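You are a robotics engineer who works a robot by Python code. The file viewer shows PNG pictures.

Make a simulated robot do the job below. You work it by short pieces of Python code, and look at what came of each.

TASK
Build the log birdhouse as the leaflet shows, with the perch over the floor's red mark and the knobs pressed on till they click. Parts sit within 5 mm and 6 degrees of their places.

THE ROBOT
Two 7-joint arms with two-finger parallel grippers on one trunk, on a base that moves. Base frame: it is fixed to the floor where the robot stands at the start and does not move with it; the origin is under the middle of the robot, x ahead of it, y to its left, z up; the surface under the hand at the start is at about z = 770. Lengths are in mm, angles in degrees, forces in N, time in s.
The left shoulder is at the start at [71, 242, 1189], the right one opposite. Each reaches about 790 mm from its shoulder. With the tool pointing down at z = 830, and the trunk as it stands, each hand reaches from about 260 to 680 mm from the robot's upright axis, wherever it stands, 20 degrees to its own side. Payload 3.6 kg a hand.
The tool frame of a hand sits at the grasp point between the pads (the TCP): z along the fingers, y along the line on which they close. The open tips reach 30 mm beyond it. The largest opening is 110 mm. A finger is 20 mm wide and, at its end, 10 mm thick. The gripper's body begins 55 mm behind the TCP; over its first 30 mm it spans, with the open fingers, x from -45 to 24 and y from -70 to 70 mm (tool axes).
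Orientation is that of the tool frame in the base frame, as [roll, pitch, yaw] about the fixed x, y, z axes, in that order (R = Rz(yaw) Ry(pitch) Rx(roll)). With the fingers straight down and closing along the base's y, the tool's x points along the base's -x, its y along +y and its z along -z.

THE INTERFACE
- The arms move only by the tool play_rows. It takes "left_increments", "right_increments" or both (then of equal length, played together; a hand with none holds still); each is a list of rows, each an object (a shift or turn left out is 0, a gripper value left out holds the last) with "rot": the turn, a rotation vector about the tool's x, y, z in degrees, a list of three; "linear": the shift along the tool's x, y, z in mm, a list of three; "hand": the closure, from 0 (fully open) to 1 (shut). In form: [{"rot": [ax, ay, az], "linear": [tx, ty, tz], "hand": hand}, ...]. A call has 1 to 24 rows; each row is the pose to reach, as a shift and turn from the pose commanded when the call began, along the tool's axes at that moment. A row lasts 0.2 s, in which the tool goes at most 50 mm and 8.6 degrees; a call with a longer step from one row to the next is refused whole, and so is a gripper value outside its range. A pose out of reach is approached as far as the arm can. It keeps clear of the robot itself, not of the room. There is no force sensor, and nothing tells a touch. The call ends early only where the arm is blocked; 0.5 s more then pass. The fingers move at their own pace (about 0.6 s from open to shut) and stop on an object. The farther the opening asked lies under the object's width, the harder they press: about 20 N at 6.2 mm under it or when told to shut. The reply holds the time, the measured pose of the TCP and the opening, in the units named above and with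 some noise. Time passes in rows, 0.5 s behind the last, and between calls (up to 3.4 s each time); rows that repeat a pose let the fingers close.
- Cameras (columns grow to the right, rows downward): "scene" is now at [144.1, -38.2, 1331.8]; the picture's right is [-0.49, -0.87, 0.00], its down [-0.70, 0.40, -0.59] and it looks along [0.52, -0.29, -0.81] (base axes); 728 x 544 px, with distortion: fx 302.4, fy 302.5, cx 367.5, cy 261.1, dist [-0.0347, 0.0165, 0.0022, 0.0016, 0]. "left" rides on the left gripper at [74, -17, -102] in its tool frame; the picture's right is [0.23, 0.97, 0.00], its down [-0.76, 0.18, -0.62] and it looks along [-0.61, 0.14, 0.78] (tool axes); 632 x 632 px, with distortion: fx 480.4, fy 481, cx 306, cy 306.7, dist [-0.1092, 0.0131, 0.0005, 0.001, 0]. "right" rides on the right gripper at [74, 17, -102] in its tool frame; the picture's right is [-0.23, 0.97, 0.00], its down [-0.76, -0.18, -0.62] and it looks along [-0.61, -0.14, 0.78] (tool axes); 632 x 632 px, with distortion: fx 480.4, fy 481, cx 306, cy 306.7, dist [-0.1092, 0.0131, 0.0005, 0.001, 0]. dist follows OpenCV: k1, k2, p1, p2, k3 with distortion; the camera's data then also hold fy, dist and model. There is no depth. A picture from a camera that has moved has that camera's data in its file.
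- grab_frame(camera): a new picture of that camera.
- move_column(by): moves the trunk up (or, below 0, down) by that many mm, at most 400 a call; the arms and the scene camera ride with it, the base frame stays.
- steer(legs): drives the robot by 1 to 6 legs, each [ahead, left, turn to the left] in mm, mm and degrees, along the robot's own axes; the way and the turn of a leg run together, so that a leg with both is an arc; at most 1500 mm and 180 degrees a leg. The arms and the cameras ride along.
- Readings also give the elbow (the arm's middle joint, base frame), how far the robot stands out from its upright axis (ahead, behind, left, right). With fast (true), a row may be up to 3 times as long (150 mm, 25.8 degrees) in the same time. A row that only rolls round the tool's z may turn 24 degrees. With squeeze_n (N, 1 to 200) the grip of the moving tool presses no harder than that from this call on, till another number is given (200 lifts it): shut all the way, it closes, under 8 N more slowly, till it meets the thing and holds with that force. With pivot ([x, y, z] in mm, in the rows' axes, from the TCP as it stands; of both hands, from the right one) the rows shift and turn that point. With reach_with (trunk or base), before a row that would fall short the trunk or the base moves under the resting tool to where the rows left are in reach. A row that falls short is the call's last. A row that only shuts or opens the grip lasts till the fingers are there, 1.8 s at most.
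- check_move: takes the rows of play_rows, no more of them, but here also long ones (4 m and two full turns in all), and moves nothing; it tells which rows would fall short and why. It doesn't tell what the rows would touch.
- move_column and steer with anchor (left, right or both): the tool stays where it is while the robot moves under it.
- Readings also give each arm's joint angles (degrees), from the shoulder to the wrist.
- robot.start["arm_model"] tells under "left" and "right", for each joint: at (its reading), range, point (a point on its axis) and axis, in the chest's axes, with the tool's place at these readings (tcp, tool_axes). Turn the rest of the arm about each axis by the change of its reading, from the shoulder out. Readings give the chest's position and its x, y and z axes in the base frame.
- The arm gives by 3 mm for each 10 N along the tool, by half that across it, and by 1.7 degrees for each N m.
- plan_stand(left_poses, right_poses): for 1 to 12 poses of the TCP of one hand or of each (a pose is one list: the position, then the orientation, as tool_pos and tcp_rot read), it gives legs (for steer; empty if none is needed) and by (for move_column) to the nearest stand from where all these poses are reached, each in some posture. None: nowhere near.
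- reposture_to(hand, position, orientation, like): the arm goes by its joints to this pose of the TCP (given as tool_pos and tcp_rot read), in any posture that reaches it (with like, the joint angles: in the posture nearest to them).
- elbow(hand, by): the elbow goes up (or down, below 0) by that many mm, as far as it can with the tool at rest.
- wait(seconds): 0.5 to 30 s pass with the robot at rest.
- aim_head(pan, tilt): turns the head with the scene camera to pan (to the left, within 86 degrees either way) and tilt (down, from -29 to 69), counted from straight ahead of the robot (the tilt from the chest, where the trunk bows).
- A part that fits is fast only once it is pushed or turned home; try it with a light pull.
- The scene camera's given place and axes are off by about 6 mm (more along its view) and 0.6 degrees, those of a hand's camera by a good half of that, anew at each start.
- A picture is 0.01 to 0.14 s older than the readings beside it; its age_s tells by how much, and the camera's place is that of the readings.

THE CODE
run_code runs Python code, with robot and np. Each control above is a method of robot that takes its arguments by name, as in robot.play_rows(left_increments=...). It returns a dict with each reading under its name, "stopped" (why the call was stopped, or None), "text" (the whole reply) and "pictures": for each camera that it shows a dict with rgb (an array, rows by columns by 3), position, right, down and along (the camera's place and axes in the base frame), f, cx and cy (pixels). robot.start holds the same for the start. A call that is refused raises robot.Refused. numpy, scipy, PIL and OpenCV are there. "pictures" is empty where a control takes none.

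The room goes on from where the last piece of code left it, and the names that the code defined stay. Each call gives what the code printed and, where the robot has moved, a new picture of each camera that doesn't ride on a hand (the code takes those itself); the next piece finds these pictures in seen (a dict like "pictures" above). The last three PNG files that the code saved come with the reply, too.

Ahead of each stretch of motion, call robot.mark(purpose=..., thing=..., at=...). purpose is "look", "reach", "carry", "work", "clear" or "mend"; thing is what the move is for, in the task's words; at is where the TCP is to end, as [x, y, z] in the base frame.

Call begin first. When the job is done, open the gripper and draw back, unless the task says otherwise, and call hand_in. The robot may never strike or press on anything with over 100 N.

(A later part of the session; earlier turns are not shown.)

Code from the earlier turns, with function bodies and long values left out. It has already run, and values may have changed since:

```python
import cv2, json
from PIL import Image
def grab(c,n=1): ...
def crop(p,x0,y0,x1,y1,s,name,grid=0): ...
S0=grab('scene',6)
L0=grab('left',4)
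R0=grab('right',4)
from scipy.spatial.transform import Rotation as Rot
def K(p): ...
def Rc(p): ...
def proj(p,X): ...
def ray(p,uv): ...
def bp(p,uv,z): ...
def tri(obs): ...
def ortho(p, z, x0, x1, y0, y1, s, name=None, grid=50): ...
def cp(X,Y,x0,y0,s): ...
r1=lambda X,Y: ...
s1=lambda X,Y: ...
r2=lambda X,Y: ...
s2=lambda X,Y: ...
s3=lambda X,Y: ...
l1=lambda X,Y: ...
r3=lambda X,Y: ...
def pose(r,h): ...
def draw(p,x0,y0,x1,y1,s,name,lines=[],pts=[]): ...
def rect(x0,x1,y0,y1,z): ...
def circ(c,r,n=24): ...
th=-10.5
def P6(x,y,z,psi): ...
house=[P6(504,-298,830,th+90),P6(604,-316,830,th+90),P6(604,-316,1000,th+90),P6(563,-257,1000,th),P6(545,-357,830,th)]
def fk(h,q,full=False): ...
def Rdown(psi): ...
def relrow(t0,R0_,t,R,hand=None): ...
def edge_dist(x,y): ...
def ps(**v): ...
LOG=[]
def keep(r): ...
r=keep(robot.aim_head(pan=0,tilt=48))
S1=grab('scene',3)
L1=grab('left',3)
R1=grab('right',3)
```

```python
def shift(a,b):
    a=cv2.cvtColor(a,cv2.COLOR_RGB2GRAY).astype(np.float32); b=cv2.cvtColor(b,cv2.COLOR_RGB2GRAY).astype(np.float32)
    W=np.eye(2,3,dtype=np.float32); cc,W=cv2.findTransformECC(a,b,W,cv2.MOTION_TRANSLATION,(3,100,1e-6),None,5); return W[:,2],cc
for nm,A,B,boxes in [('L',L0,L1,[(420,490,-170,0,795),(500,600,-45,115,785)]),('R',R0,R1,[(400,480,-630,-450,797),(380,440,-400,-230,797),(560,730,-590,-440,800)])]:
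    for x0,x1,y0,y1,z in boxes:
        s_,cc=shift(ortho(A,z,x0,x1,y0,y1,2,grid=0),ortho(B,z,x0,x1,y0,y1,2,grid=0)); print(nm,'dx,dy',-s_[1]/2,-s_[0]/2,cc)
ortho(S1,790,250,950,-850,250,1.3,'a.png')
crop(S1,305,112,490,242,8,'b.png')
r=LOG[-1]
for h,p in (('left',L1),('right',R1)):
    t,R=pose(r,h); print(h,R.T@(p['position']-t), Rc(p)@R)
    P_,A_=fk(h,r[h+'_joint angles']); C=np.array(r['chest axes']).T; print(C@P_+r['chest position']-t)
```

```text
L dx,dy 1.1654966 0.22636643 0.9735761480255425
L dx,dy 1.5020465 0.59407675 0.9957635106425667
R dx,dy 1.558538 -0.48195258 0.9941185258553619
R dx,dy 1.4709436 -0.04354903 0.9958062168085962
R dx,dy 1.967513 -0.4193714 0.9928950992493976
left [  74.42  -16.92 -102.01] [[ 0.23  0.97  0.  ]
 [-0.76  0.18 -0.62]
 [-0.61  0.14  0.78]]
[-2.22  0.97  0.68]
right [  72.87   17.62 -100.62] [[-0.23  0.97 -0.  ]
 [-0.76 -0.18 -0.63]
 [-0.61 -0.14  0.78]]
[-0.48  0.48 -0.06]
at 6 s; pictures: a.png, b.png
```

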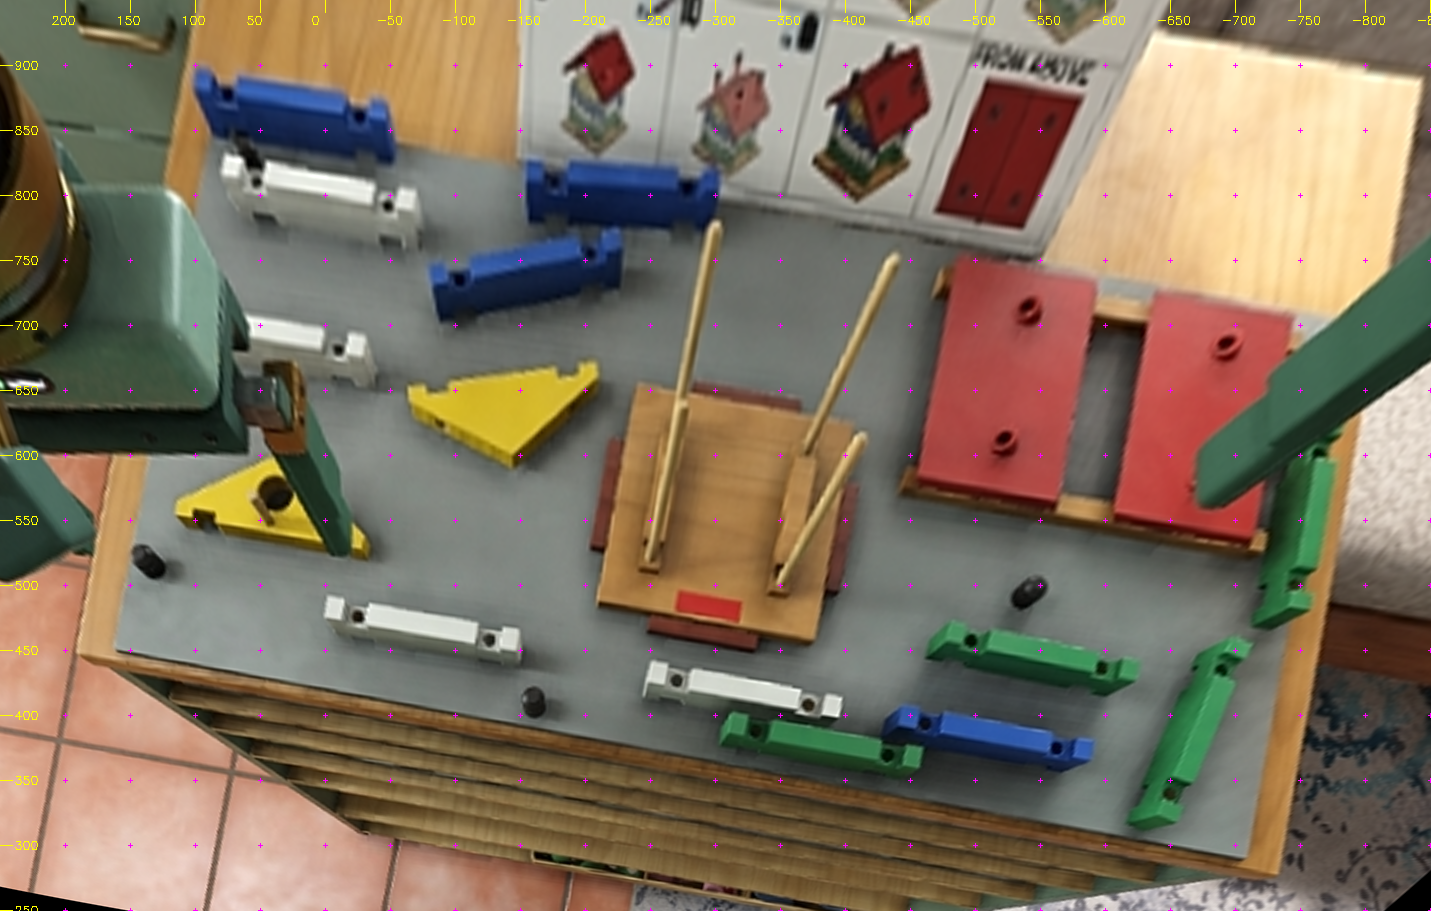

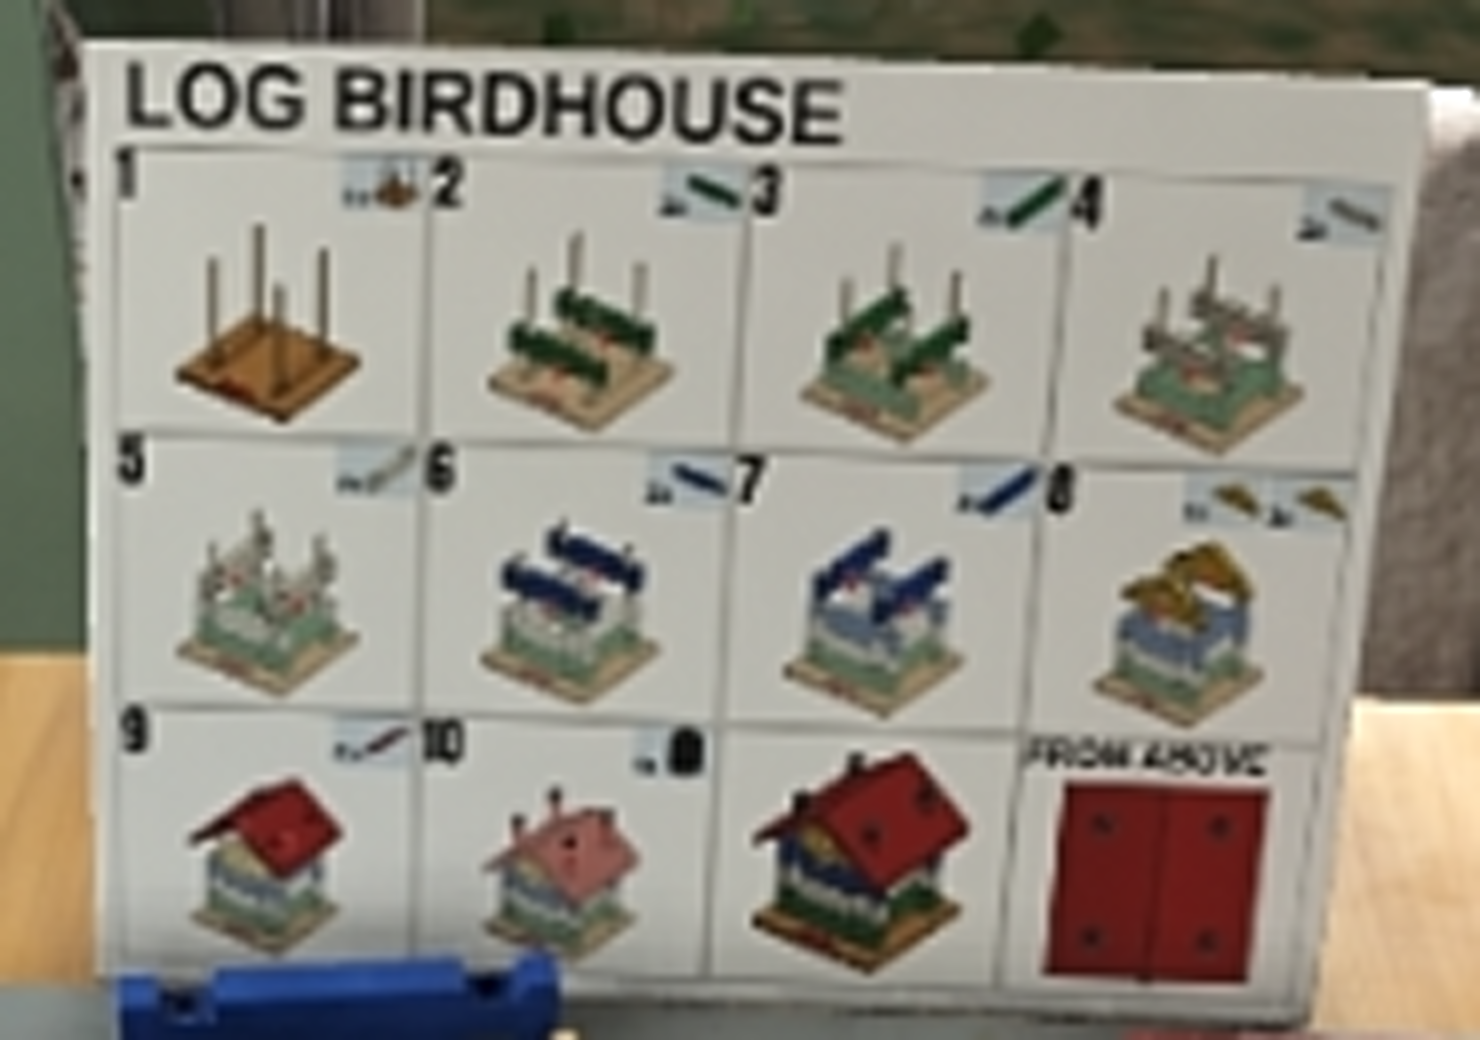

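```python
import time
from scipy.spatial.transform import Slerp
cmd={h:list(pose(LOG[-1],h))+[0.0] for h in ('left','right')}
def W(p,R,w=None,v=45,b=0,a=8.0): return dict(p=np.array(p,float),R=R,w=w,v=v,b=b,a=a)
def hv(w): return float(np.clip(1-w/110.,0,1))
def rv(A,B): return Rot.from_matrix(A.T@B).as_rotvec()
def traj(h,wps,start=None,ease=(1,1)):
    p0,R0_,g0=start or cmd[h]
    Ps=[np.array(p0,float)]+[w['p'] for w in wps]; Rs=[R0_]+[w['R'] for w in wps]; G=[g0]
    for w in wps: G.append(G[-1] if w['w'] is None else hv(w['w']))
    n=len(wps)
    def at(s):
        i=min(int(s),n-1); f=s-i
        return Ps[i]+(Ps[i+1]-Ps[i])*f, Rs[i]@Rot.from_rotvec(rv(Rs[i],Rs[i+1])*f).as_matrix(), G[i]+(G[i+1]-G[i])*f
    Ls=[max(np.linalg.norm(Ps[i+1]-Ps[i]),1e-6) for i in range(n)]
    D=[]
    for s in np.linspace(0,n,n*150+1):
        p,R,g=at(s); k=int(round(s))
        if 0<k<n and wps[k-1]['b']>0:
            a=min(wps[k-1]['b']/Ls[k-1],.5); c=min(wps[k-1]['b']/Ls[k],.5)
            if k-a<s<k+c:
                u=.5*(s-(k-a))/a if s<k else .5+.5*(s-k)/c
                pa,Ra,_=at(k-a); pc,Rc_,_=at(k+c)
                p=(1-u)**2*pa+2*u*(1-u)*Ps[k]+u*u*pc
                R=Rs[k]@Rot.from_rotvec((1-u)**2*rv(Rs[k],Ra)+u*u*rv(Rs[k],Rc_)).as_matrix()
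        D.append((p,R,g,wps[min(int(s-1e-9),n-1)]))
    c=[0]
    for i in range(1,len(D)):
        c.append(c[-1]+max(np.linalg.norm(D[i][0]-D[i-1][0])/D[i][3]['v'],np.degrees(np.linalg.norm(rv(D[i-1][1],D[i][1])))/D[i][3]['a'],abs(D[i][2]-D[i-1][2])/.3,1e-7))
    c=np.array(c); tot=c[-1]
    N=max(1,int(np.ceil(tot+.5*ease[0]+.5*ease[1]-1e-6))); st=np.ones(N)
    if N>1:
        if ease[0]: st[0]=.5
        if ease[1]: st[-1]=.5
    ss=np.cumsum(st)/st.sum()*tot; out=[]
    for s in ss:
        i=min(np.searchsorted(c,s-1e-9),len(D)-1); i=max(i,1); f=np.clip((s-c[i-1])/(c[i]-c[i-1]),0,1)
        out.append((D[i-1][0]+(D[i][0]-D[i-1][0])*f, D[i-1][1]@Rot.from_rotvec(rv(D[i-1][1],D[i][1])*f).as_matrix(), D[i-1][2]+(D[i][2]-D[i-1][2])*f))
    return out
def check(h,T):
    if len(T)>24: idx=np.unique(np.linspace(0,len(T)-1,24).round().astype(int)); T=[T[i] for i in idx]
    return robot.check_move(**{h+'_increments':[relrow(cmd[h][0],cmd[h][1],p,R) for p,R,g in T]})['text']
def play(left=None,right=None,gain=.4,quiet=False,**kw):
    Ts={h:list(T) for h,T in (('left',left),('right',right)) if T}; N=max(len(T) for T in Ts.values())
    for T in Ts.values(): T+= [T[-1]]*(N-len(T))
    nc=int(np.ceil(N/24)); cut=[min(24*i,N) for i in range(nc+1)]
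    for a,b in zip(cut[:-1],cut[1:]):
        r=keep(robot.play_rows(**{h+'_increments':[relrow(cmd[h][0],cmd[h][1],p,R,g) for p,R,g in T[a:b]] for h,T in Ts.items()},**kw))
        for h,T in Ts.items(): cmd[h]=[T[b-1][0].copy(),T[b-1][1].copy(),T[b-1][2]]
        odd=[l for l in r['text'].split('\n') if not any(l.startswith(k) for k in ('time','left_','right_','trunk travel','robot x','stands out','chest ','head pan'))]
        if r['stopped'] or odd: print('NOTE',r['stopped'],odd)
        for h in Ts:
            t,R=pose(r,h); e=t-cmd[h][0]; er=np.degrees(Rot.from_matrix(R@cmd[h][1].T).as_rotvec())
            if not quiet: print(r['time'],h,t,'err',e,er,'grip',r[h+'_grip_width'],'q',r[h+'_joint angles'])
            big=r['stopped'] or np.linalg.norm(e)>12
            g=1. if big else gain
            cmd[h][0]=cmd[h][0]+g*e; cmd[h][1]=Rot.from_rotvec(np.radians(er)*g).as_matrix()@cmd[h][1]
            if big: print('FELL SHORT'); return r
    return r
def sync(r):
    for h in cmd: cmd[h][0],cmd[h][1]=pose(r,h)
def shot(c,n=2):
    p=grab(c,n); p['cam']=c; p['rd']=LOG[-1]; p['cmd']={h:[np.copy(x) for x in cmd[h]] for h in cmd}; return p
for p,c,i in ((S0,'scene',None),(L0,'left',None),(R0,'right',None),(S1,'scene',1),(L1,'left',1),(R1,'right',1)):
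    p['cam']=c; p['rd']=robot.start if i is None else LOG[i]
T=traj('right',[W([438,-538,885],Rdown(77.7),w=44)])
print(len(T),check('right',T))
robot.mark(purpose='reach',thing='green log',at=[438,-538,812])
r=play(right=T)
R2=shot('right'); S2=shot('scene')
Image.fromarray(R2['rgb']).save('a.png'); crop(S2,420,150,728,420,4,'b.png',20)
t,R=pose(r,'right'); print(R.T@(R2['position']-t))
```

```text
11 every row is in reach
NOTE None ["right joints allow a turn about the tool's z of: [170.0, -190.0]"]
9.1 right [ 442.  -538.9  882.4] err [ 4.  -0.9 -2.6] [0.02 0.1  0.  ] grip 43.9 q [44.0, 53.0, -44.0, 108.3, 103.6, -120.1, -4.4]
[  74.27   17.86 -101.77]
at 9 s; pictures: scene, a.png, b.png
```

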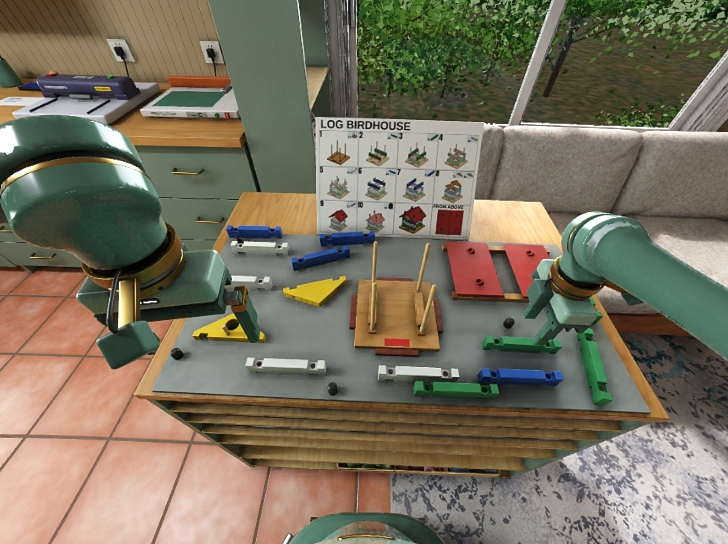

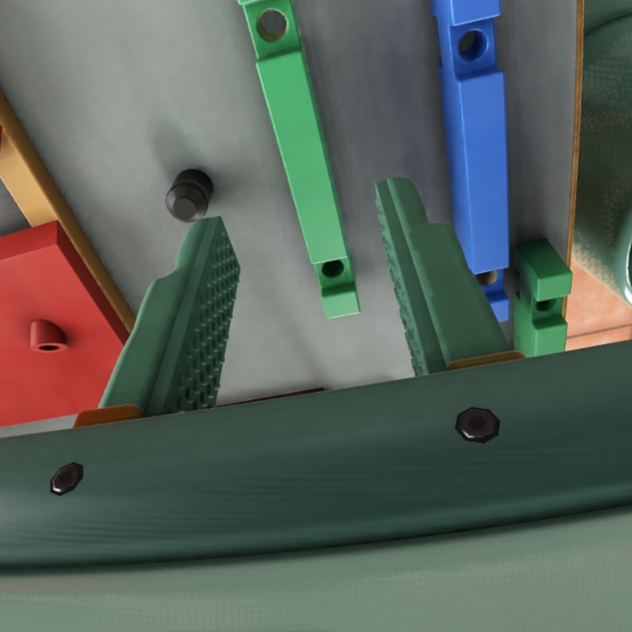

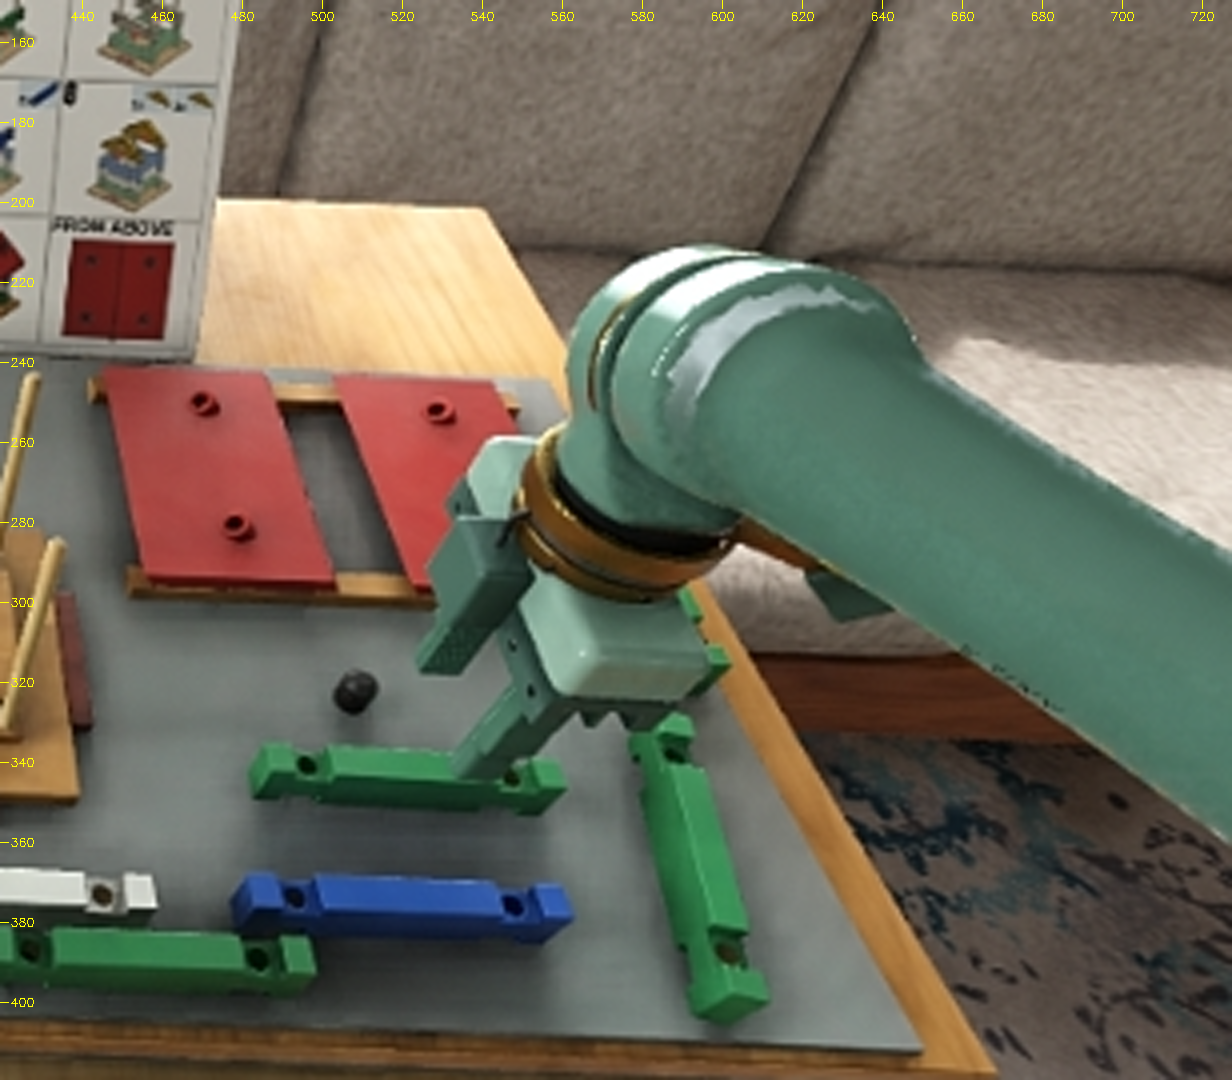

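```python
from scipy.ndimage import map_coordinates, gaussian_filter
import copy
def Rz(a): a=np.radians(a); c,s=np.cos(a),np.sin(a); return np.array([[c,-s,0],[s,c,0],[0,0,1.]])
def RV(v): return Rot.from_rotvec(np.radians(v)).as_matrix()
def boxp(x0,x1,y0,y1,z0,z1): return np.array([[-1,0,0,-x0],[1,0,0,x1],[0,-1,0,-y0],[0,1,0,y1],[0,0,-1,-z0],[0,0,1,z1]],float)
def loop(P): P=np.asarray(P,float); return np.stack([P,np.roll(P,-1,0)],1)
def prism_edges(prof,y0,y1):   # profile in xz, extruded along y
    prof=np.asarray(prof,float); A=np.c_[prof[:,0],np.full(len(prof),y0),prof[:,1]]; B=A.copy(); B[:,1]=y1
    return np.concatenate([loop(A),loop(B),np.stack([A,B],1)])
def boxe(x0,x1,y0,y1,z0,z1): return prism_edges([(x0,z0),(x1,z0),(x1,z1),(x0,z1)],y0,y1)
def circe(c,r,n=16,e1=(1,0,0),e2=(0,1,0)):
    a=np.arange(n)*2*np.pi/n; e1=np.array(e1,float); e2=np.array(e2,float)
    P=np.array(c,float)+r*(np.outer(np.cos(a),e1)+np.outer(np.sin(a),e2)); Tn=.05*(-np.outer(np.sin(a),e1)+np.outer(np.cos(a),e2))
    return np.stack([P-Tn,P+Tn],1)
def cyle(a,b,r,cam,r2=None):
    a=np.array(a,float); b=np.array(b,float); d=(b-a)/np.linalg.norm(b-a); v=cam-a; v=v-d*(v@d); D=np.linalg.norm(v); v/=D; n=np.cross(d,v); k=r/D; s=np.sqrt(max(1-k*k,0))
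    r2=r if r2 is None else r2
    return np.array([[a+r*(k*v+sg*s*n),b+r2*(k*v+sg*s*n)] for sg in(1,-1)])
def cylp(x,y,r,z0,z1):
    a=np.arange(8)*np.pi/4; return np.r_[np.c_[np.cos(a),np.sin(a),0*a,.92*r+x*np.cos(a)+y*np.sin(a)],[[0,0,-1,-z0],[0,0,1,z1]]]
def prismp(prof,y0,y1):
    prof=np.asarray(prof,float); c=prof.mean(0); out=[[0,-1,0,-y0],[0,1,0,y1]]
    for a,b in zip(prof,np.roll(prof,-1,0)):
        n=np.array([b[1]-a[1],a[0]-b[0]]); n/=np.linalg.norm(n)
        if n@(a-c)<0:n=-n
        out.append([n[0],0,n[1],n@a])
    return np.array(out,float)
G=dict(zt=772.,L=74.,w=8.,H=30.,nw=8.8,nd=7.5,hs=51.3,hr=5.2,
 pa=85.,pb=85.,pz=12.,da=51.3,dr=3.8,dz=174.,dc=4.,sl=60.,sh=15.,sw=8.,s2=7.5,ra=81.,rb=66.,rw=24.,
 gL=73.,gw=8.,ge=10.,gh=60.,gz=28.,gr=13.,
 rl=85.,r0=-52.,r1=55.,rt=8.,al=33.,rz=20.,cr=8.,ch=9.,cq=5.2,
 kr=10.,kh=24.,kc=4.,kt=5.)
def m_log(g,cam):
    L,w,H,nw,nd,hs=[g[k] for k in('L','w','H','nw','nd','hs')]
    top=[(-L,H),(-hs-nw,H),(-hs-nw,H-nd),(-hs+nw,H-nd),(-hs+nw,H),(hs-nw,H),(hs-nw,H-nd),(hs+nw,H-nd),(hs+nw,H),(L,H)]
    prof=top+[(x,H-z) for x,z in top[::-1]]
    return np.concatenate([prism_edges(prof,-w,w),circe([hs,0,H-nd],g['hr']),circe([-hs,0,H-nd],g['hr'])])
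def p_log(g):
    L,w,H,nw,nd,hs=[g[k] for k in('L','w','H','nw','nd','hs')]
    return [boxp(-L,-hs-nw,-w,w,0,H),boxp(hs+nw,L,-w,w,0,H),boxp(-hs+nw,hs-nw,-w,w,0,H),boxp(-L,L,-w,w,nd,H-nd)]
def m_house(g,cam):
    z=g['pz']; d=g['da']; E=[loop(rect(-g['pa'],g['pa'],-g['pb'],g['pb'],z)[:4]),loop(rect(-g['ra'],-g['rb'],-g['rw'],g['rw'],z)[:4])]
    for sy in(1,-1):
        l=d-g['nw']; y=sy*d
        E.append(loop(rect(-l,l,y-g['sw'],y+g['sw'],z+g['sh'])[:4]))
        for sx in(1,-1):
            E.append(cyle([sx*d,y,z+g['s2']+3],[sx*d,y,g['dz']-g['dc']-1],g['dr'],cam))
    return np.concatenate(E)
def p_house(g):
    z=g['pz']; d=g['da']; l=d-g['nw']
    return [boxp(-g['pa'],g['pa'],-g['pb'],g['pb'],0,z)]+[boxp(-l,l,s*d-g['sw'],s*d+g['sw'],z,z+g['sh']) for s in(1,-1)]+[cylp(a*d,b*d,g['dr'],z,g['dz']) for a in(1,-1) for b in(1,-1)]
MOD={'log':(m_log,p_log),'house':(m_house,p_house)}
# objects: type, t, R, mode ('table': x,y,yaw free; 'free': 6 dof), frame (None=base, or hand)
OB={}
def add(n,ty,x,y,yaw,z=0,R0_=np.eye(3)): OB[n]=dict(ty=ty,t=np.array([x,y,z],float),R=Rz(yaw)@R0_,mode='table',frame=None)
add('H','house',553,-307,-10.5)
add('G1','log',438,-539,78);add('G2','log',371.5,-376,79.5);add('G3','log',378,-663,-22);add('G4','log',537,-741,-10.5)
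add('W1','log',410,-314,79.5);add('W2','log',456,-82,80);add('W3','log',671,32,80);add('W4','log',794,3,80)
add('B1','log',377,-504,80);add('B2','log',738,-153,102);add('B3','log',801,-228,88);add('B4','log',862,23,79.5)
MT={c:np.zeros(6) for c in('scene','left','right')}
def cam_of(p,mt=None,dv=None):
    mt=MT[p['cam']] if mt is None else mt; dv=p.get('dv',np.zeros(6)) if dv is None else dv
    if 'Rc0' not in p: p['Rc0']=Rc(p)
    R=p['Rc0']; pos=p['position']+R.T@mt[:3]+dv[:3]; R2=RV(dv[3:])@R.T@RV(mt[3:])
    return pos,R2     # R2 columns: right, down, along
def cal(p):
    pos,R=cam_of(p); q=dict(p); q.update(position=pos,right=R[:,0],down=R[:,1],along=R[:,2]); return q
def pj(p,pos,R,X):
    c=(X-pos)@R; z=np.maximum(c[...,2],1); x=c[...,0]/z; y=c[...,1]/z; k1,k2,p1,p2,k3=p['dist']; r2=x*x+y*y; d=1+k1*r2+k2*r2*r2
    return np.stack([p['f']*(x*d+2*p1*x*y+p2*(r2+2*x*x))+p['cx'],p['fy']*(y*d+p1*(r2+2*y*y)+2*p2*x*y)+p['cy']],-1),(c[...,2]>5)&(r2<2.5)
# nominal camera mount in the tool frame, from the start data
def mount_nom(h):
    s=1 if h=='left' else -1
    r=np.array([s*0.2265,0.974,0]); a=np.array([-0.6058,s*0.1409,0.783]); r/=np.linalg.norm(r); a-=r*(a@r); a/=np.linalg.norm(a)
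    return np.array([74.,-17.*s,-102.]),np.c_[r,np.cross(a,r),a]
for h,ps_ in (('left',(L0,L1)),('right',(R0,R1,R2))):
    for p in ps_:
        t,R=pose(p['rd'],h); mp,mR=mount_nom(h); print(h,R.T@(p['position']-t),np.degrees(rv(R@mR,Rc(p).T)), np.degrees(rv(p['cmd'][h][1]@mR,Rc(p).T)) if 'cmd' in p else '')
print(np.round(Rc(L0)*1e4),np.round(Rc(R0)*1e4))
```

```text
left [  75.19  -17.83 -101.23] [ 0.16  0.04 -0.07] 
left [  74.42  -16.92 -102.01] [-0.13 -0.03 -0.07] 
right [  74.3    16.66 -100.16] [ 0.08 -0.02  0.15] 
right [  72.87   17.62 -100.62] [-0.24 -0.09  0.12] 
right [  74.27   17.86 -101.77] [-0.01 -0.09 -0.03] [ 0.01 -0.04  0.01]
[[-2262.  9741.    -6.]
 [ 7633.  1777.  6211.]
 [ 6051.  1400. -7837.]] [[ 2270.  9739.    -0.]
 [ 7622. -1777.  6225.]
 [ 6062. -1414. -7826.]]
at 9 s; pictures: none, as the robot has not moved
```

```python
def mount_nom(h):
    s=1 if h=='left' else -1
    r=np.array([s*0.2265,0.974,0]); a=np.array([-0.6058,s*0.1409,0.783]); r/=np.linalg.norm(r); a-=r*(a@r); a/=np.linalg.norm(a)
    return np.array([74.,-17.3*s,-101.6]),np.c_[r,np.cross(a,r),a]
def tool_of(p,h,dv=None):
    if p['cam']==h:
        dv=p.get('dv',np.zeros(6)) if dv is None else dv
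        if 'Rc0' not in p: p['Rc0']=Rc(p)
        mp,mR=mount_nom(h); R=RV(dv[3:])@p['Rc0'].T@mR.T; return p['position']+dv[:3]-R@mp,R
    return pose(p['rd'],h)
def wpose(o,p,dv=None,d=None,g=None):
    g=g or G; t=o['t']; R=o['R']
    if d is not None:
        if o['mode']=='table': t=t+[d[0],d[1],0]; R=Rz(d[2])@R
        else: t=t+d[:3]; R=RV(d[3:])@R
    if o['frame']:
        tt,RR=tool_of(p,o['frame'],dv); return tt+RR@t,RR@R
    return t+[0,0,g['zt']],R
def grip_pieces(w):
    w=w/2
    return [boxp(-10.5,10.5,w,w+11,10,30),boxp(-10.5,10.5,-w-11,-w,10,30),boxp(-11,11,w,w+15,-45,12),boxp(-11,11,-w-15,-w,-45,12),boxp(-13,13,w-1,w+17,-56,-42),boxp(-13,13,-w-17,-w+1,-56,-42),boxp(-24,24,-60,60,-135,-55),boxp(-45,0,-17,17,-125,-70)]
def xf(pl,t,R): n=pl[:,:3]@R.T; return np.c_[n,pl[:,3]+n@t]
def occl(cam,X,pl,m):
    n=pl[:,:3]; d=pl[:,3]+m; a=n@cam-d; b=(X-cam)@n.T
    with np.errstate(divide='ignore',invalid='ignore'): tt=-a/b
    t0=np.where(b<0,tt,-np.inf).max(1); t1=np.where(b>0,tt,np.inf).min(1)
    return (np.maximum(t0,0)<np.minimum(t1,1))
def objs_in(p): return p['objs'] if 'objs' in p else OB
def samples(p,names,step=5):
    pos,R=cam_of(p); Os=objs_in(p); pcs=[]
    for n,o in Os.items():
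        t,Q=wpose(o,p); pcs+=[(n,o['frame'],xf(pl,t,Q)) for pl in MOD[o['ty']][1](G)]
    for h in('left','right'):
        t,Q=tool_of(p,h); pcs+=[('grip',h,xf(pl,t,Q)) for pl in grip_pieces(p['rd'][h+'_grip_width'])]
        if p['cam']!=h: pcs+=[('grip',h,xf(boxp(-45,100,-45,45,-240,-100),t,Q))]
    out={}; Hh,Ww=p['rgb'].shape[:2]
    for n in names:
        if n not in Os: continue
        o=Os[n]; t,Q=wpose(o,p); E=MOD[o['ty']][0](G,Q.T@(pos-t))@Q.T+t
        uv,ok=pj(p,pos,R,E); l=np.linalg.norm(uv[:,1]-uv[:,0],axis=1); l3=np.linalg.norm(E[:,1]-E[:,0],axis=1)
        l=np.where(ok.all(1),l,np.where(ok.any(1),l3*3,0))
        ei=[];ff=[]
        for i in range(len(E)):
            if l[i]==0: continue
            if l3[i]<.2: ei.append(i);ff.append(.5)
            elif l[i]>5:
                k=int(min(max(1,(l[i]-3)//step),24)); m=min(2.5/l[i],.3)
                for f in m+(1-2*m)*(np.arange(k)+.5)/k: ei.append(i);ff.append(f)
        if not ei: continue
        ei=np.array(ei);ff=np.array(ff); X=E[ei,0]+(E[ei,1]-E[ei,0])*ff[:,None]; D=E[ei,1]-E[ei,0]; D/=np.linalg.norm(D,axis=1)[:,None]
        u,ok=pj(p,pos,R,X); u2,_=pj(p,pos,R,X+.1*D); tg=u2-u; tg/=np.linalg.norm(tg,axis=1)[:,None]+1e-12
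        ok&=(u[:,0]>4)&(u[:,0]<Ww-5)&(u[:,1]>4)&(u[:,1]<Hh-5)
        for x0,y0,x1,y1 in p.get('mask',[]): ok&=~((u[:,0]>x0)&(u[:,0]<x1)&(u[:,1]>y0)&(u[:,1]<y1))
        for nm,fr,pl in pcs:
            if not ok.any(): break
            m=-.15 if nm==n else (-.3 if (nm=='grip' and o['frame']==fr) else (1.5 if nm=='grip' else (-.3 if (o.get('built') and Os[nm].get('built')) else .7)))
            ok&=~occl(pos,X,pl,m)
        if ok.any(): out[n]=dict(ei=ei[ok],f=ff[ok],u=u[ok],tg=tg[ok],X=X[ok])
    return out
def find(p,s,rad,thr=5):
    if 'lin' not in p: p['lin']=gaussian_filter(p['rgb'].astype(np.float32),(.5,.5,0))
    im=p['lin']; n=np.c_[-s['tg'][:,1],s['tg'][:,0]]; ds=np.arange(-rad-1,rad+1.01,.25)
    prof=0
    for a in(-1,0,1):
        q=s['u'][:,None]+a*s['tg'][:,None]+ds[None,:,None]*n[:,None]
        prof=prof+cv2.remap(im,q[...,0].astype(np.float32),q[...,1].astype(np.float32),cv2.INTER_CUBIC,borderMode=cv2.BORDER_REPLICATE)/3
    g=np.linalg.norm(prof[:,4:]-prof[:,:-4],axis=2); dd=ds[2:-2]
    pk=np.zeros_like(g,bool); pk[:,1:-1]=(g[:,1:-1]>=g[:,:-2])&(g[:,1:-1]>g[:,2:])
    sc=np.where(pk,np.sqrt(g)*np.exp(-.5*(dd/(rad*.8))**2),0); j=sc.argmax(1); i=np.arange(len(j)); ok=(sc[i,j]>0)&(g[i,j]>thr); j=np.clip(j,1,len(dd)-2)
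    a,b,c=g[i,j-1],g[i,j],g[i,j+1]; off=dd[j]+.25*np.clip(.5*(a-c)/(a-2*b+c-1e-9),-.5,.5)
    return dict(ei=s['ei'][ok],f=s['f'][ok],n=n[ok],m=(s['u']+n*off[:,None])[ok],w=np.minimum(b[ok]/20,1)**.5)
SV={'scene':np.array([1,1,1,.1,.1,.1]),'left':np.array([.7,.7,.7,.08,.08,.08]),'right':np.array([.7,.7,.7,.08,.08,.08])}
def fit(views,names,free=None,geo=[],mounts=[],vfree=True,rads=(4,3,2,2),sig=.6,sv=None,verbose=True,oprior=None,vs=1.):
    free=names if free is None else free
    ol=[]
    for p in views:
        for n in free:
            o=objs_in(p).get(n)
            if o is not None and not any(o is x for x in ol): ol.append(o)
    for rad in rads:
        M=[(p,n,find(p,s,rad)) for p in views for n,s in samples(p,names).items()]; M=[m for m in M if len(m[2]['f'])>0]
        idx={};k=0;pri=[];x0=[]
        for o in ol:
            m=3 if o['mode']=='table' else 6; idx[id(o)]=slice(k,k+m);k+=m
            sp=o.get('sp',[20,20,10] if m==3 else [20,20,20,10,10,10]); pri+=list(sp)
            x0+=list(np.r_[o['t']-o['t0'],np.degrees(Rot.from_matrix(o['R']@o['R0'].T).as_rotvec())]) if 't0' in o and m==6 else [0]*m
        for n in geo: idx[n]=k;k+=1;pri.append(5);x0.append(0)
        for c in mounts: idx['m'+c]=slice(k,k+6);k+=6;pri+=[5,5,7,.6,.6,.6] if c=='scene' else [3,3,4,.35,.35,.35];x0+=list(MT[c])
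        if vfree:
            for p in views: idx[id(p)]=slice(k,k+6);k+=6;pri+=list(p.get('sv',SV[p['cam']]*vs) if sv is None else sv);x0+=list(p.get('dv',np.zeros(6)))
        pri=np.array(pri,float);x0=np.array(x0,float); x=np.zeros(k)
        def res(m,x):
            p,n,e=m; o=objs_in(p)[n]; g=dict(G)
            for q in geo: g[q]+=x[idx[q]]
            mt=MT[p['cam']]+(x[idx['m'+p['cam']]] if p['cam'] in mounts else 0); dv=p.get('dv',np.zeros(6))+(x[idx[id(p)]] if vfree else 0)
            pos,R=cam_of(p,mt,dv); t,Q=wpose(o,p,dv,x[idx[id(o)]] if id(o) in idx else None,g)
            E=MOD[o['ty']][0](g,Q.T@(pos-t)); X=(E[e['ei'],0]+(E[e['ei'],1]-E[e['ei'],0])*e['f'][:,None])@Q.T+t
            return ((pj(p,pos,R,X)[0]-e['m'])*e['n']).sum(1)
        Js=[];rs=[];ws=[]
        for m in M:
            p,n,e=m; o=objs_in(p)[n]; cols=[idx[q] for q in geo]
            for key in (id(o),'m'+p['cam'],id(p)):
                if key in idx: cols+=list(range(k))[idx[key]]
            r0=res(m,x); J=np.zeros((len(r0),k))
            for c in cols: y=x.copy(); y[c]+=.01; J[:,c]=(res(m,y)-r0)/.01
            Js.append(J);rs.append(r0);ws.append(e['w']*p.get('wt',.5 if p['cam']=='scene' else 1))
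        J=np.concatenate(Js);r0=np.concatenate(rs);w0=np.concatenate(ws)
        for it in range(12):
            rr=r0+J@x; w=w0**2/(1+(rr/(max(rad/4,.45)))**2)/sig**2/4
            A=J.T@(J*w[:,None])+np.diag(1/pri**2); x=-np.linalg.solve(A,J.T@(w*r0)+x0/pri**2)
        for o in ol:
            d=x[idx[id(o)]]
            if o['mode']=='table': o['t']=o['t']+[d[0],d[1],0]; o['R']=Rz(d[2])@o['R']
            else: o['t']=o['t']+d[:3]; o['R']=RV(d[3:])@o['R']
        for q in geo: G[q]+=x[idx[q]]
        for c in mounts: MT[c]=MT[c]+x[idx['m'+c]]
        if vfree:
            for p in views: p['dv']=p.get('dv',np.zeros(6))+x[idx[id(p)]]
    sd=np.sqrt(np.diag(np.linalg.inv(A))); rr=r0+J@x
    for o in ol: o['sd']=sd[idx[id(o)]]
    if vfree:
        for p in views: p['sd']=sd[idx[id(p)]]
    if verbose:
        print('n',len(rr),'med|r|',np.median(abs(rr)).round(2),'in',np.mean(abs(rr)<.7).round(2))
        if geo: print({q:(round(float(G[q]),2),round(float(sd[idx[q]]),2)) for q in geo})
        for c in mounts: print(c,MT[c],sd[idx['m'+c]])
        if vfree and verbose>1:
            for p in views: print(p['cam'],p['rd']['time'],p['dv'],p['sd'])
def yaw(R): return float(np.degrees(np.arctan2(R[1,0],R[0,0])))
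def show(p,name,names=None,box=None,s=2):
    Hh,Ww=p['rgb'].shape[:2]; x0,y0,x1,y1=box or (0,0,Ww,Hh)
    o=cv2.resize(p['rgb'][y0:y1,x0:x1],None,fx=s,fy=s,interpolation=cv2.INTER_CUBIC).copy()
    for n,sm in samples(p,names or list(objs_in(p)),step=4).items():
        for u,tg in zip(sm['u'],sm['tg']):
            a=(u+.5-[x0,y0])*s; cv2.line(o,tuple(((a-tg*s*.7)*16).astype(int).tolist()),tuple(((a+tg*s*.7)*16).astype(int).tolist()),(255,0,255),1,cv2.LINE_AA,4)
    if name: Image.fromarray(o).save(name)
    return o
for p in (S0,S1,S2,L0,L1,R0,R1,R2): p['objs']=dict(OB)
show(R2,'a.png',box=(150,0,632,400),s=3); show(R0,'b.png',box=(0,0,632,400),s=2.5); show(S1,'c.png',box=(200,200,630,420),s=3.5)
```

```text
at 9 s; pictures: a.png, b.png, c.png
```

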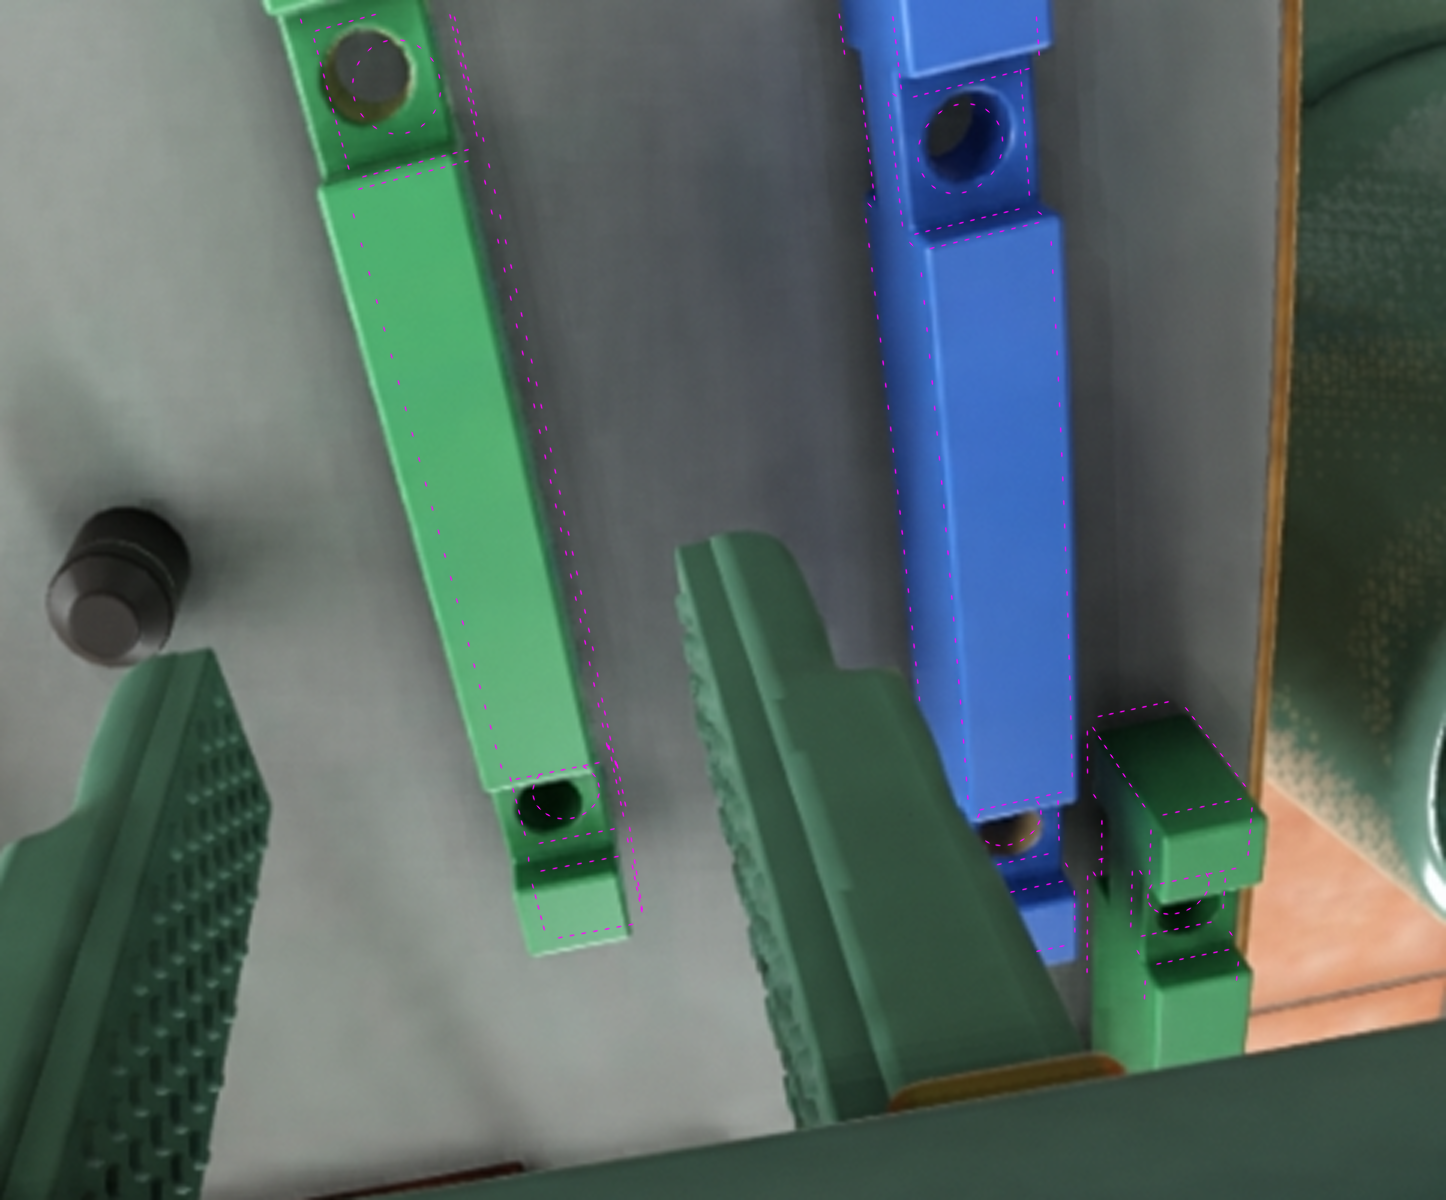

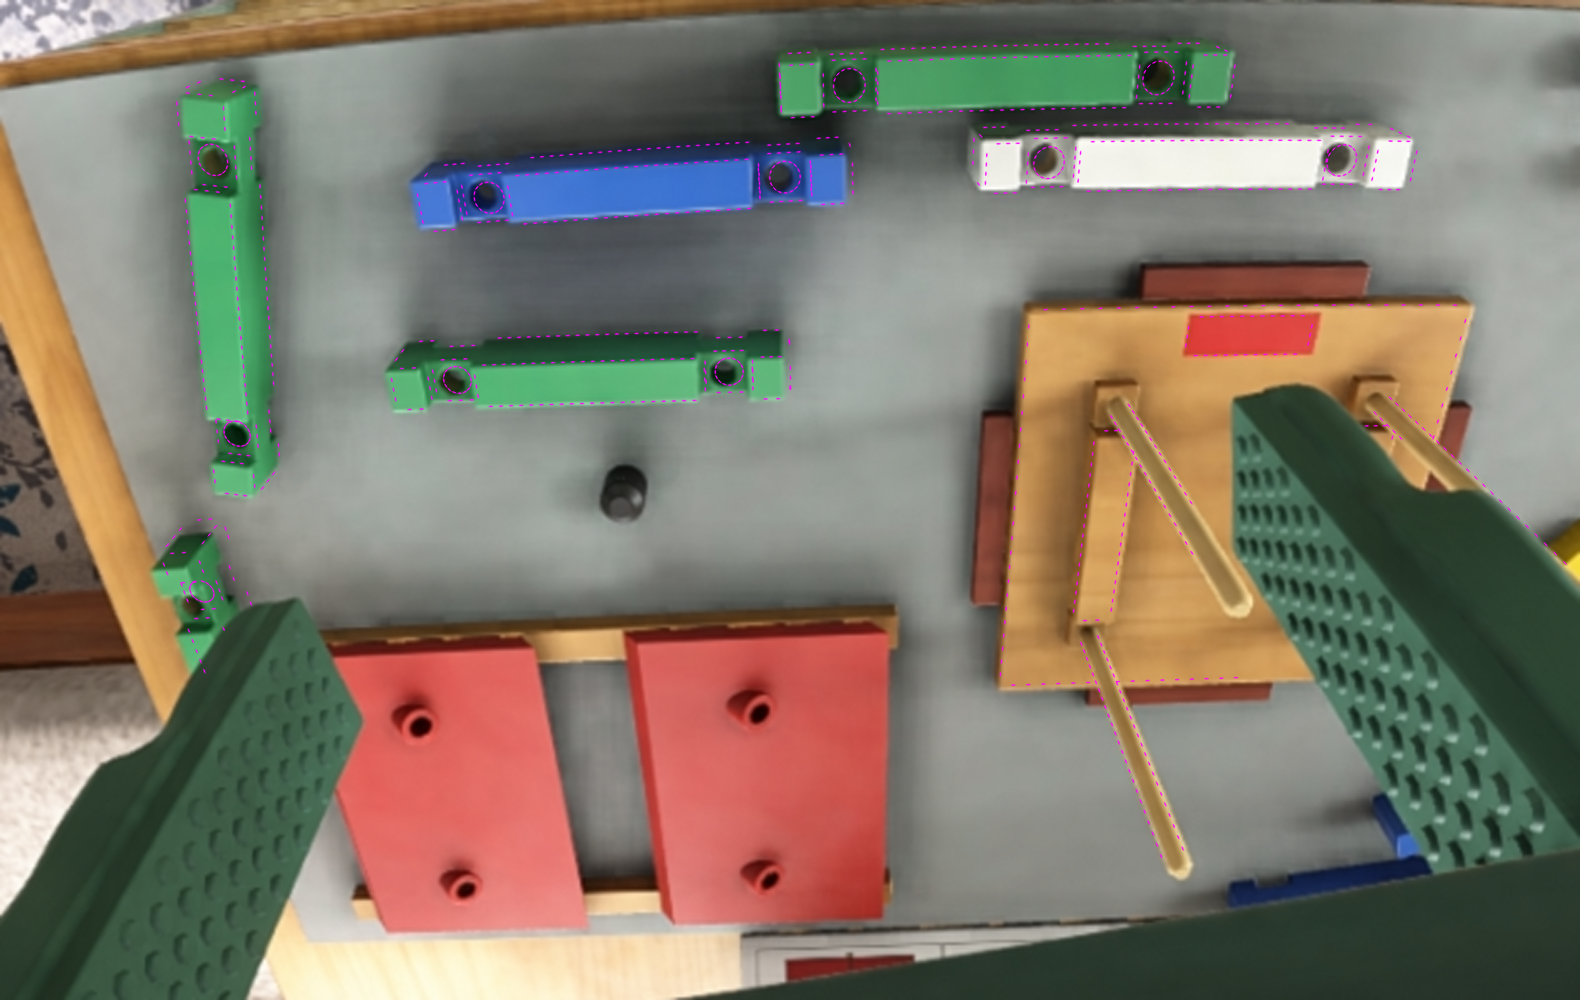

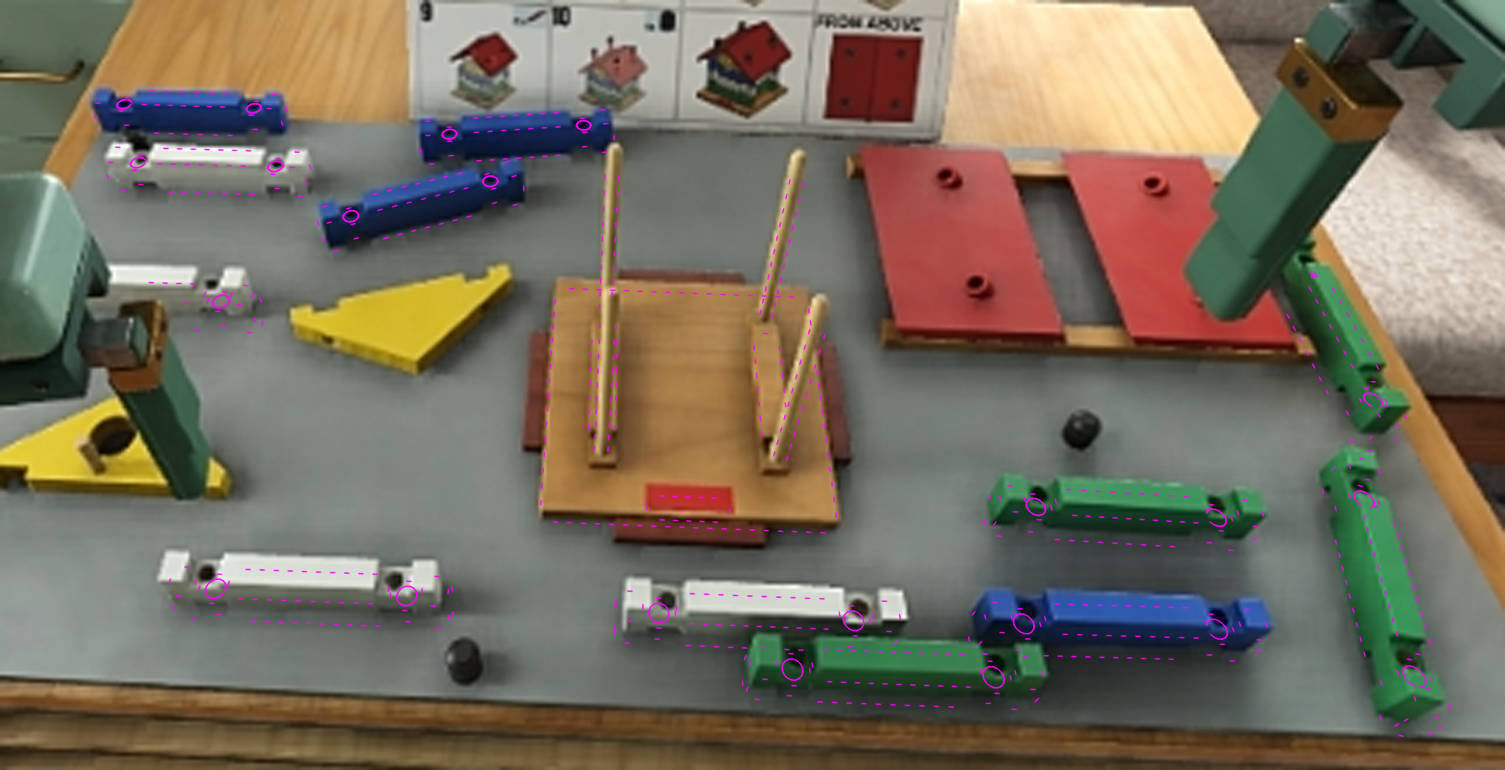

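```python
near=['H','G1','G2','G3','W1','B1']
fit([R0,R1],near,rads=(4,3,2),vfree=False)
MT['scene'][3]=-0.55
fit([S0,S1],near,free=[],mounts=['scene'],rads=(3,3,2,2),vfree=False)
OB['W2']['t'][:2]+=[2,1]; OB['G4']['t'][:2]+=[4,-4]; OB['W3']['t'][:2]+=[4,2]
for n in('B2','B3','B4','W4'): OB[n]['t'][0]-=7
fit([R0,R1,R2],near,mounts=['right'],rads=(12,10,6,4,3),verbose=2)
show(R2,'a.png',box=(150,0,632,400),s=3); show(R0,'b.png',box=(0,0,632,400),s=2.5); show(S1,'c.png',box=(200,200,630,420),s=3.5)
```

```text
n 1812 med|r| 0.53 in 0.59
n 991 med|r| 0.48 in 0.64
scene [-4.61  1.75 -0.77 -0.37  0.29 -0.04] [2.23 2.53 1.54 0.2  0.2  0.12]
n 2325 med|r| 0.32 in 0.78
right [-0.06 -1.96  2.89 -0.13 -0.04 -0.04] [1.2  0.78 0.64 0.1  0.21 0.27]
right 0.0 [ 0.32  0.01  1.89 -0.02 -0.1   0.03] [0.57 0.56 0.46 0.06 0.07 0.05]
right 5.8 [-0.32  0.03  1.27  0.02 -0.01  0.01] [0.57 0.57 0.46 0.06 0.07 0.05]
right 9.1 [ 0.   -0.03 -3.3  -0.1   0.02 -0.03] [0.69 0.69 0.47 0.07 0.07 0.06]
at 9 s; pictures: a.png, b.png, c.png
```

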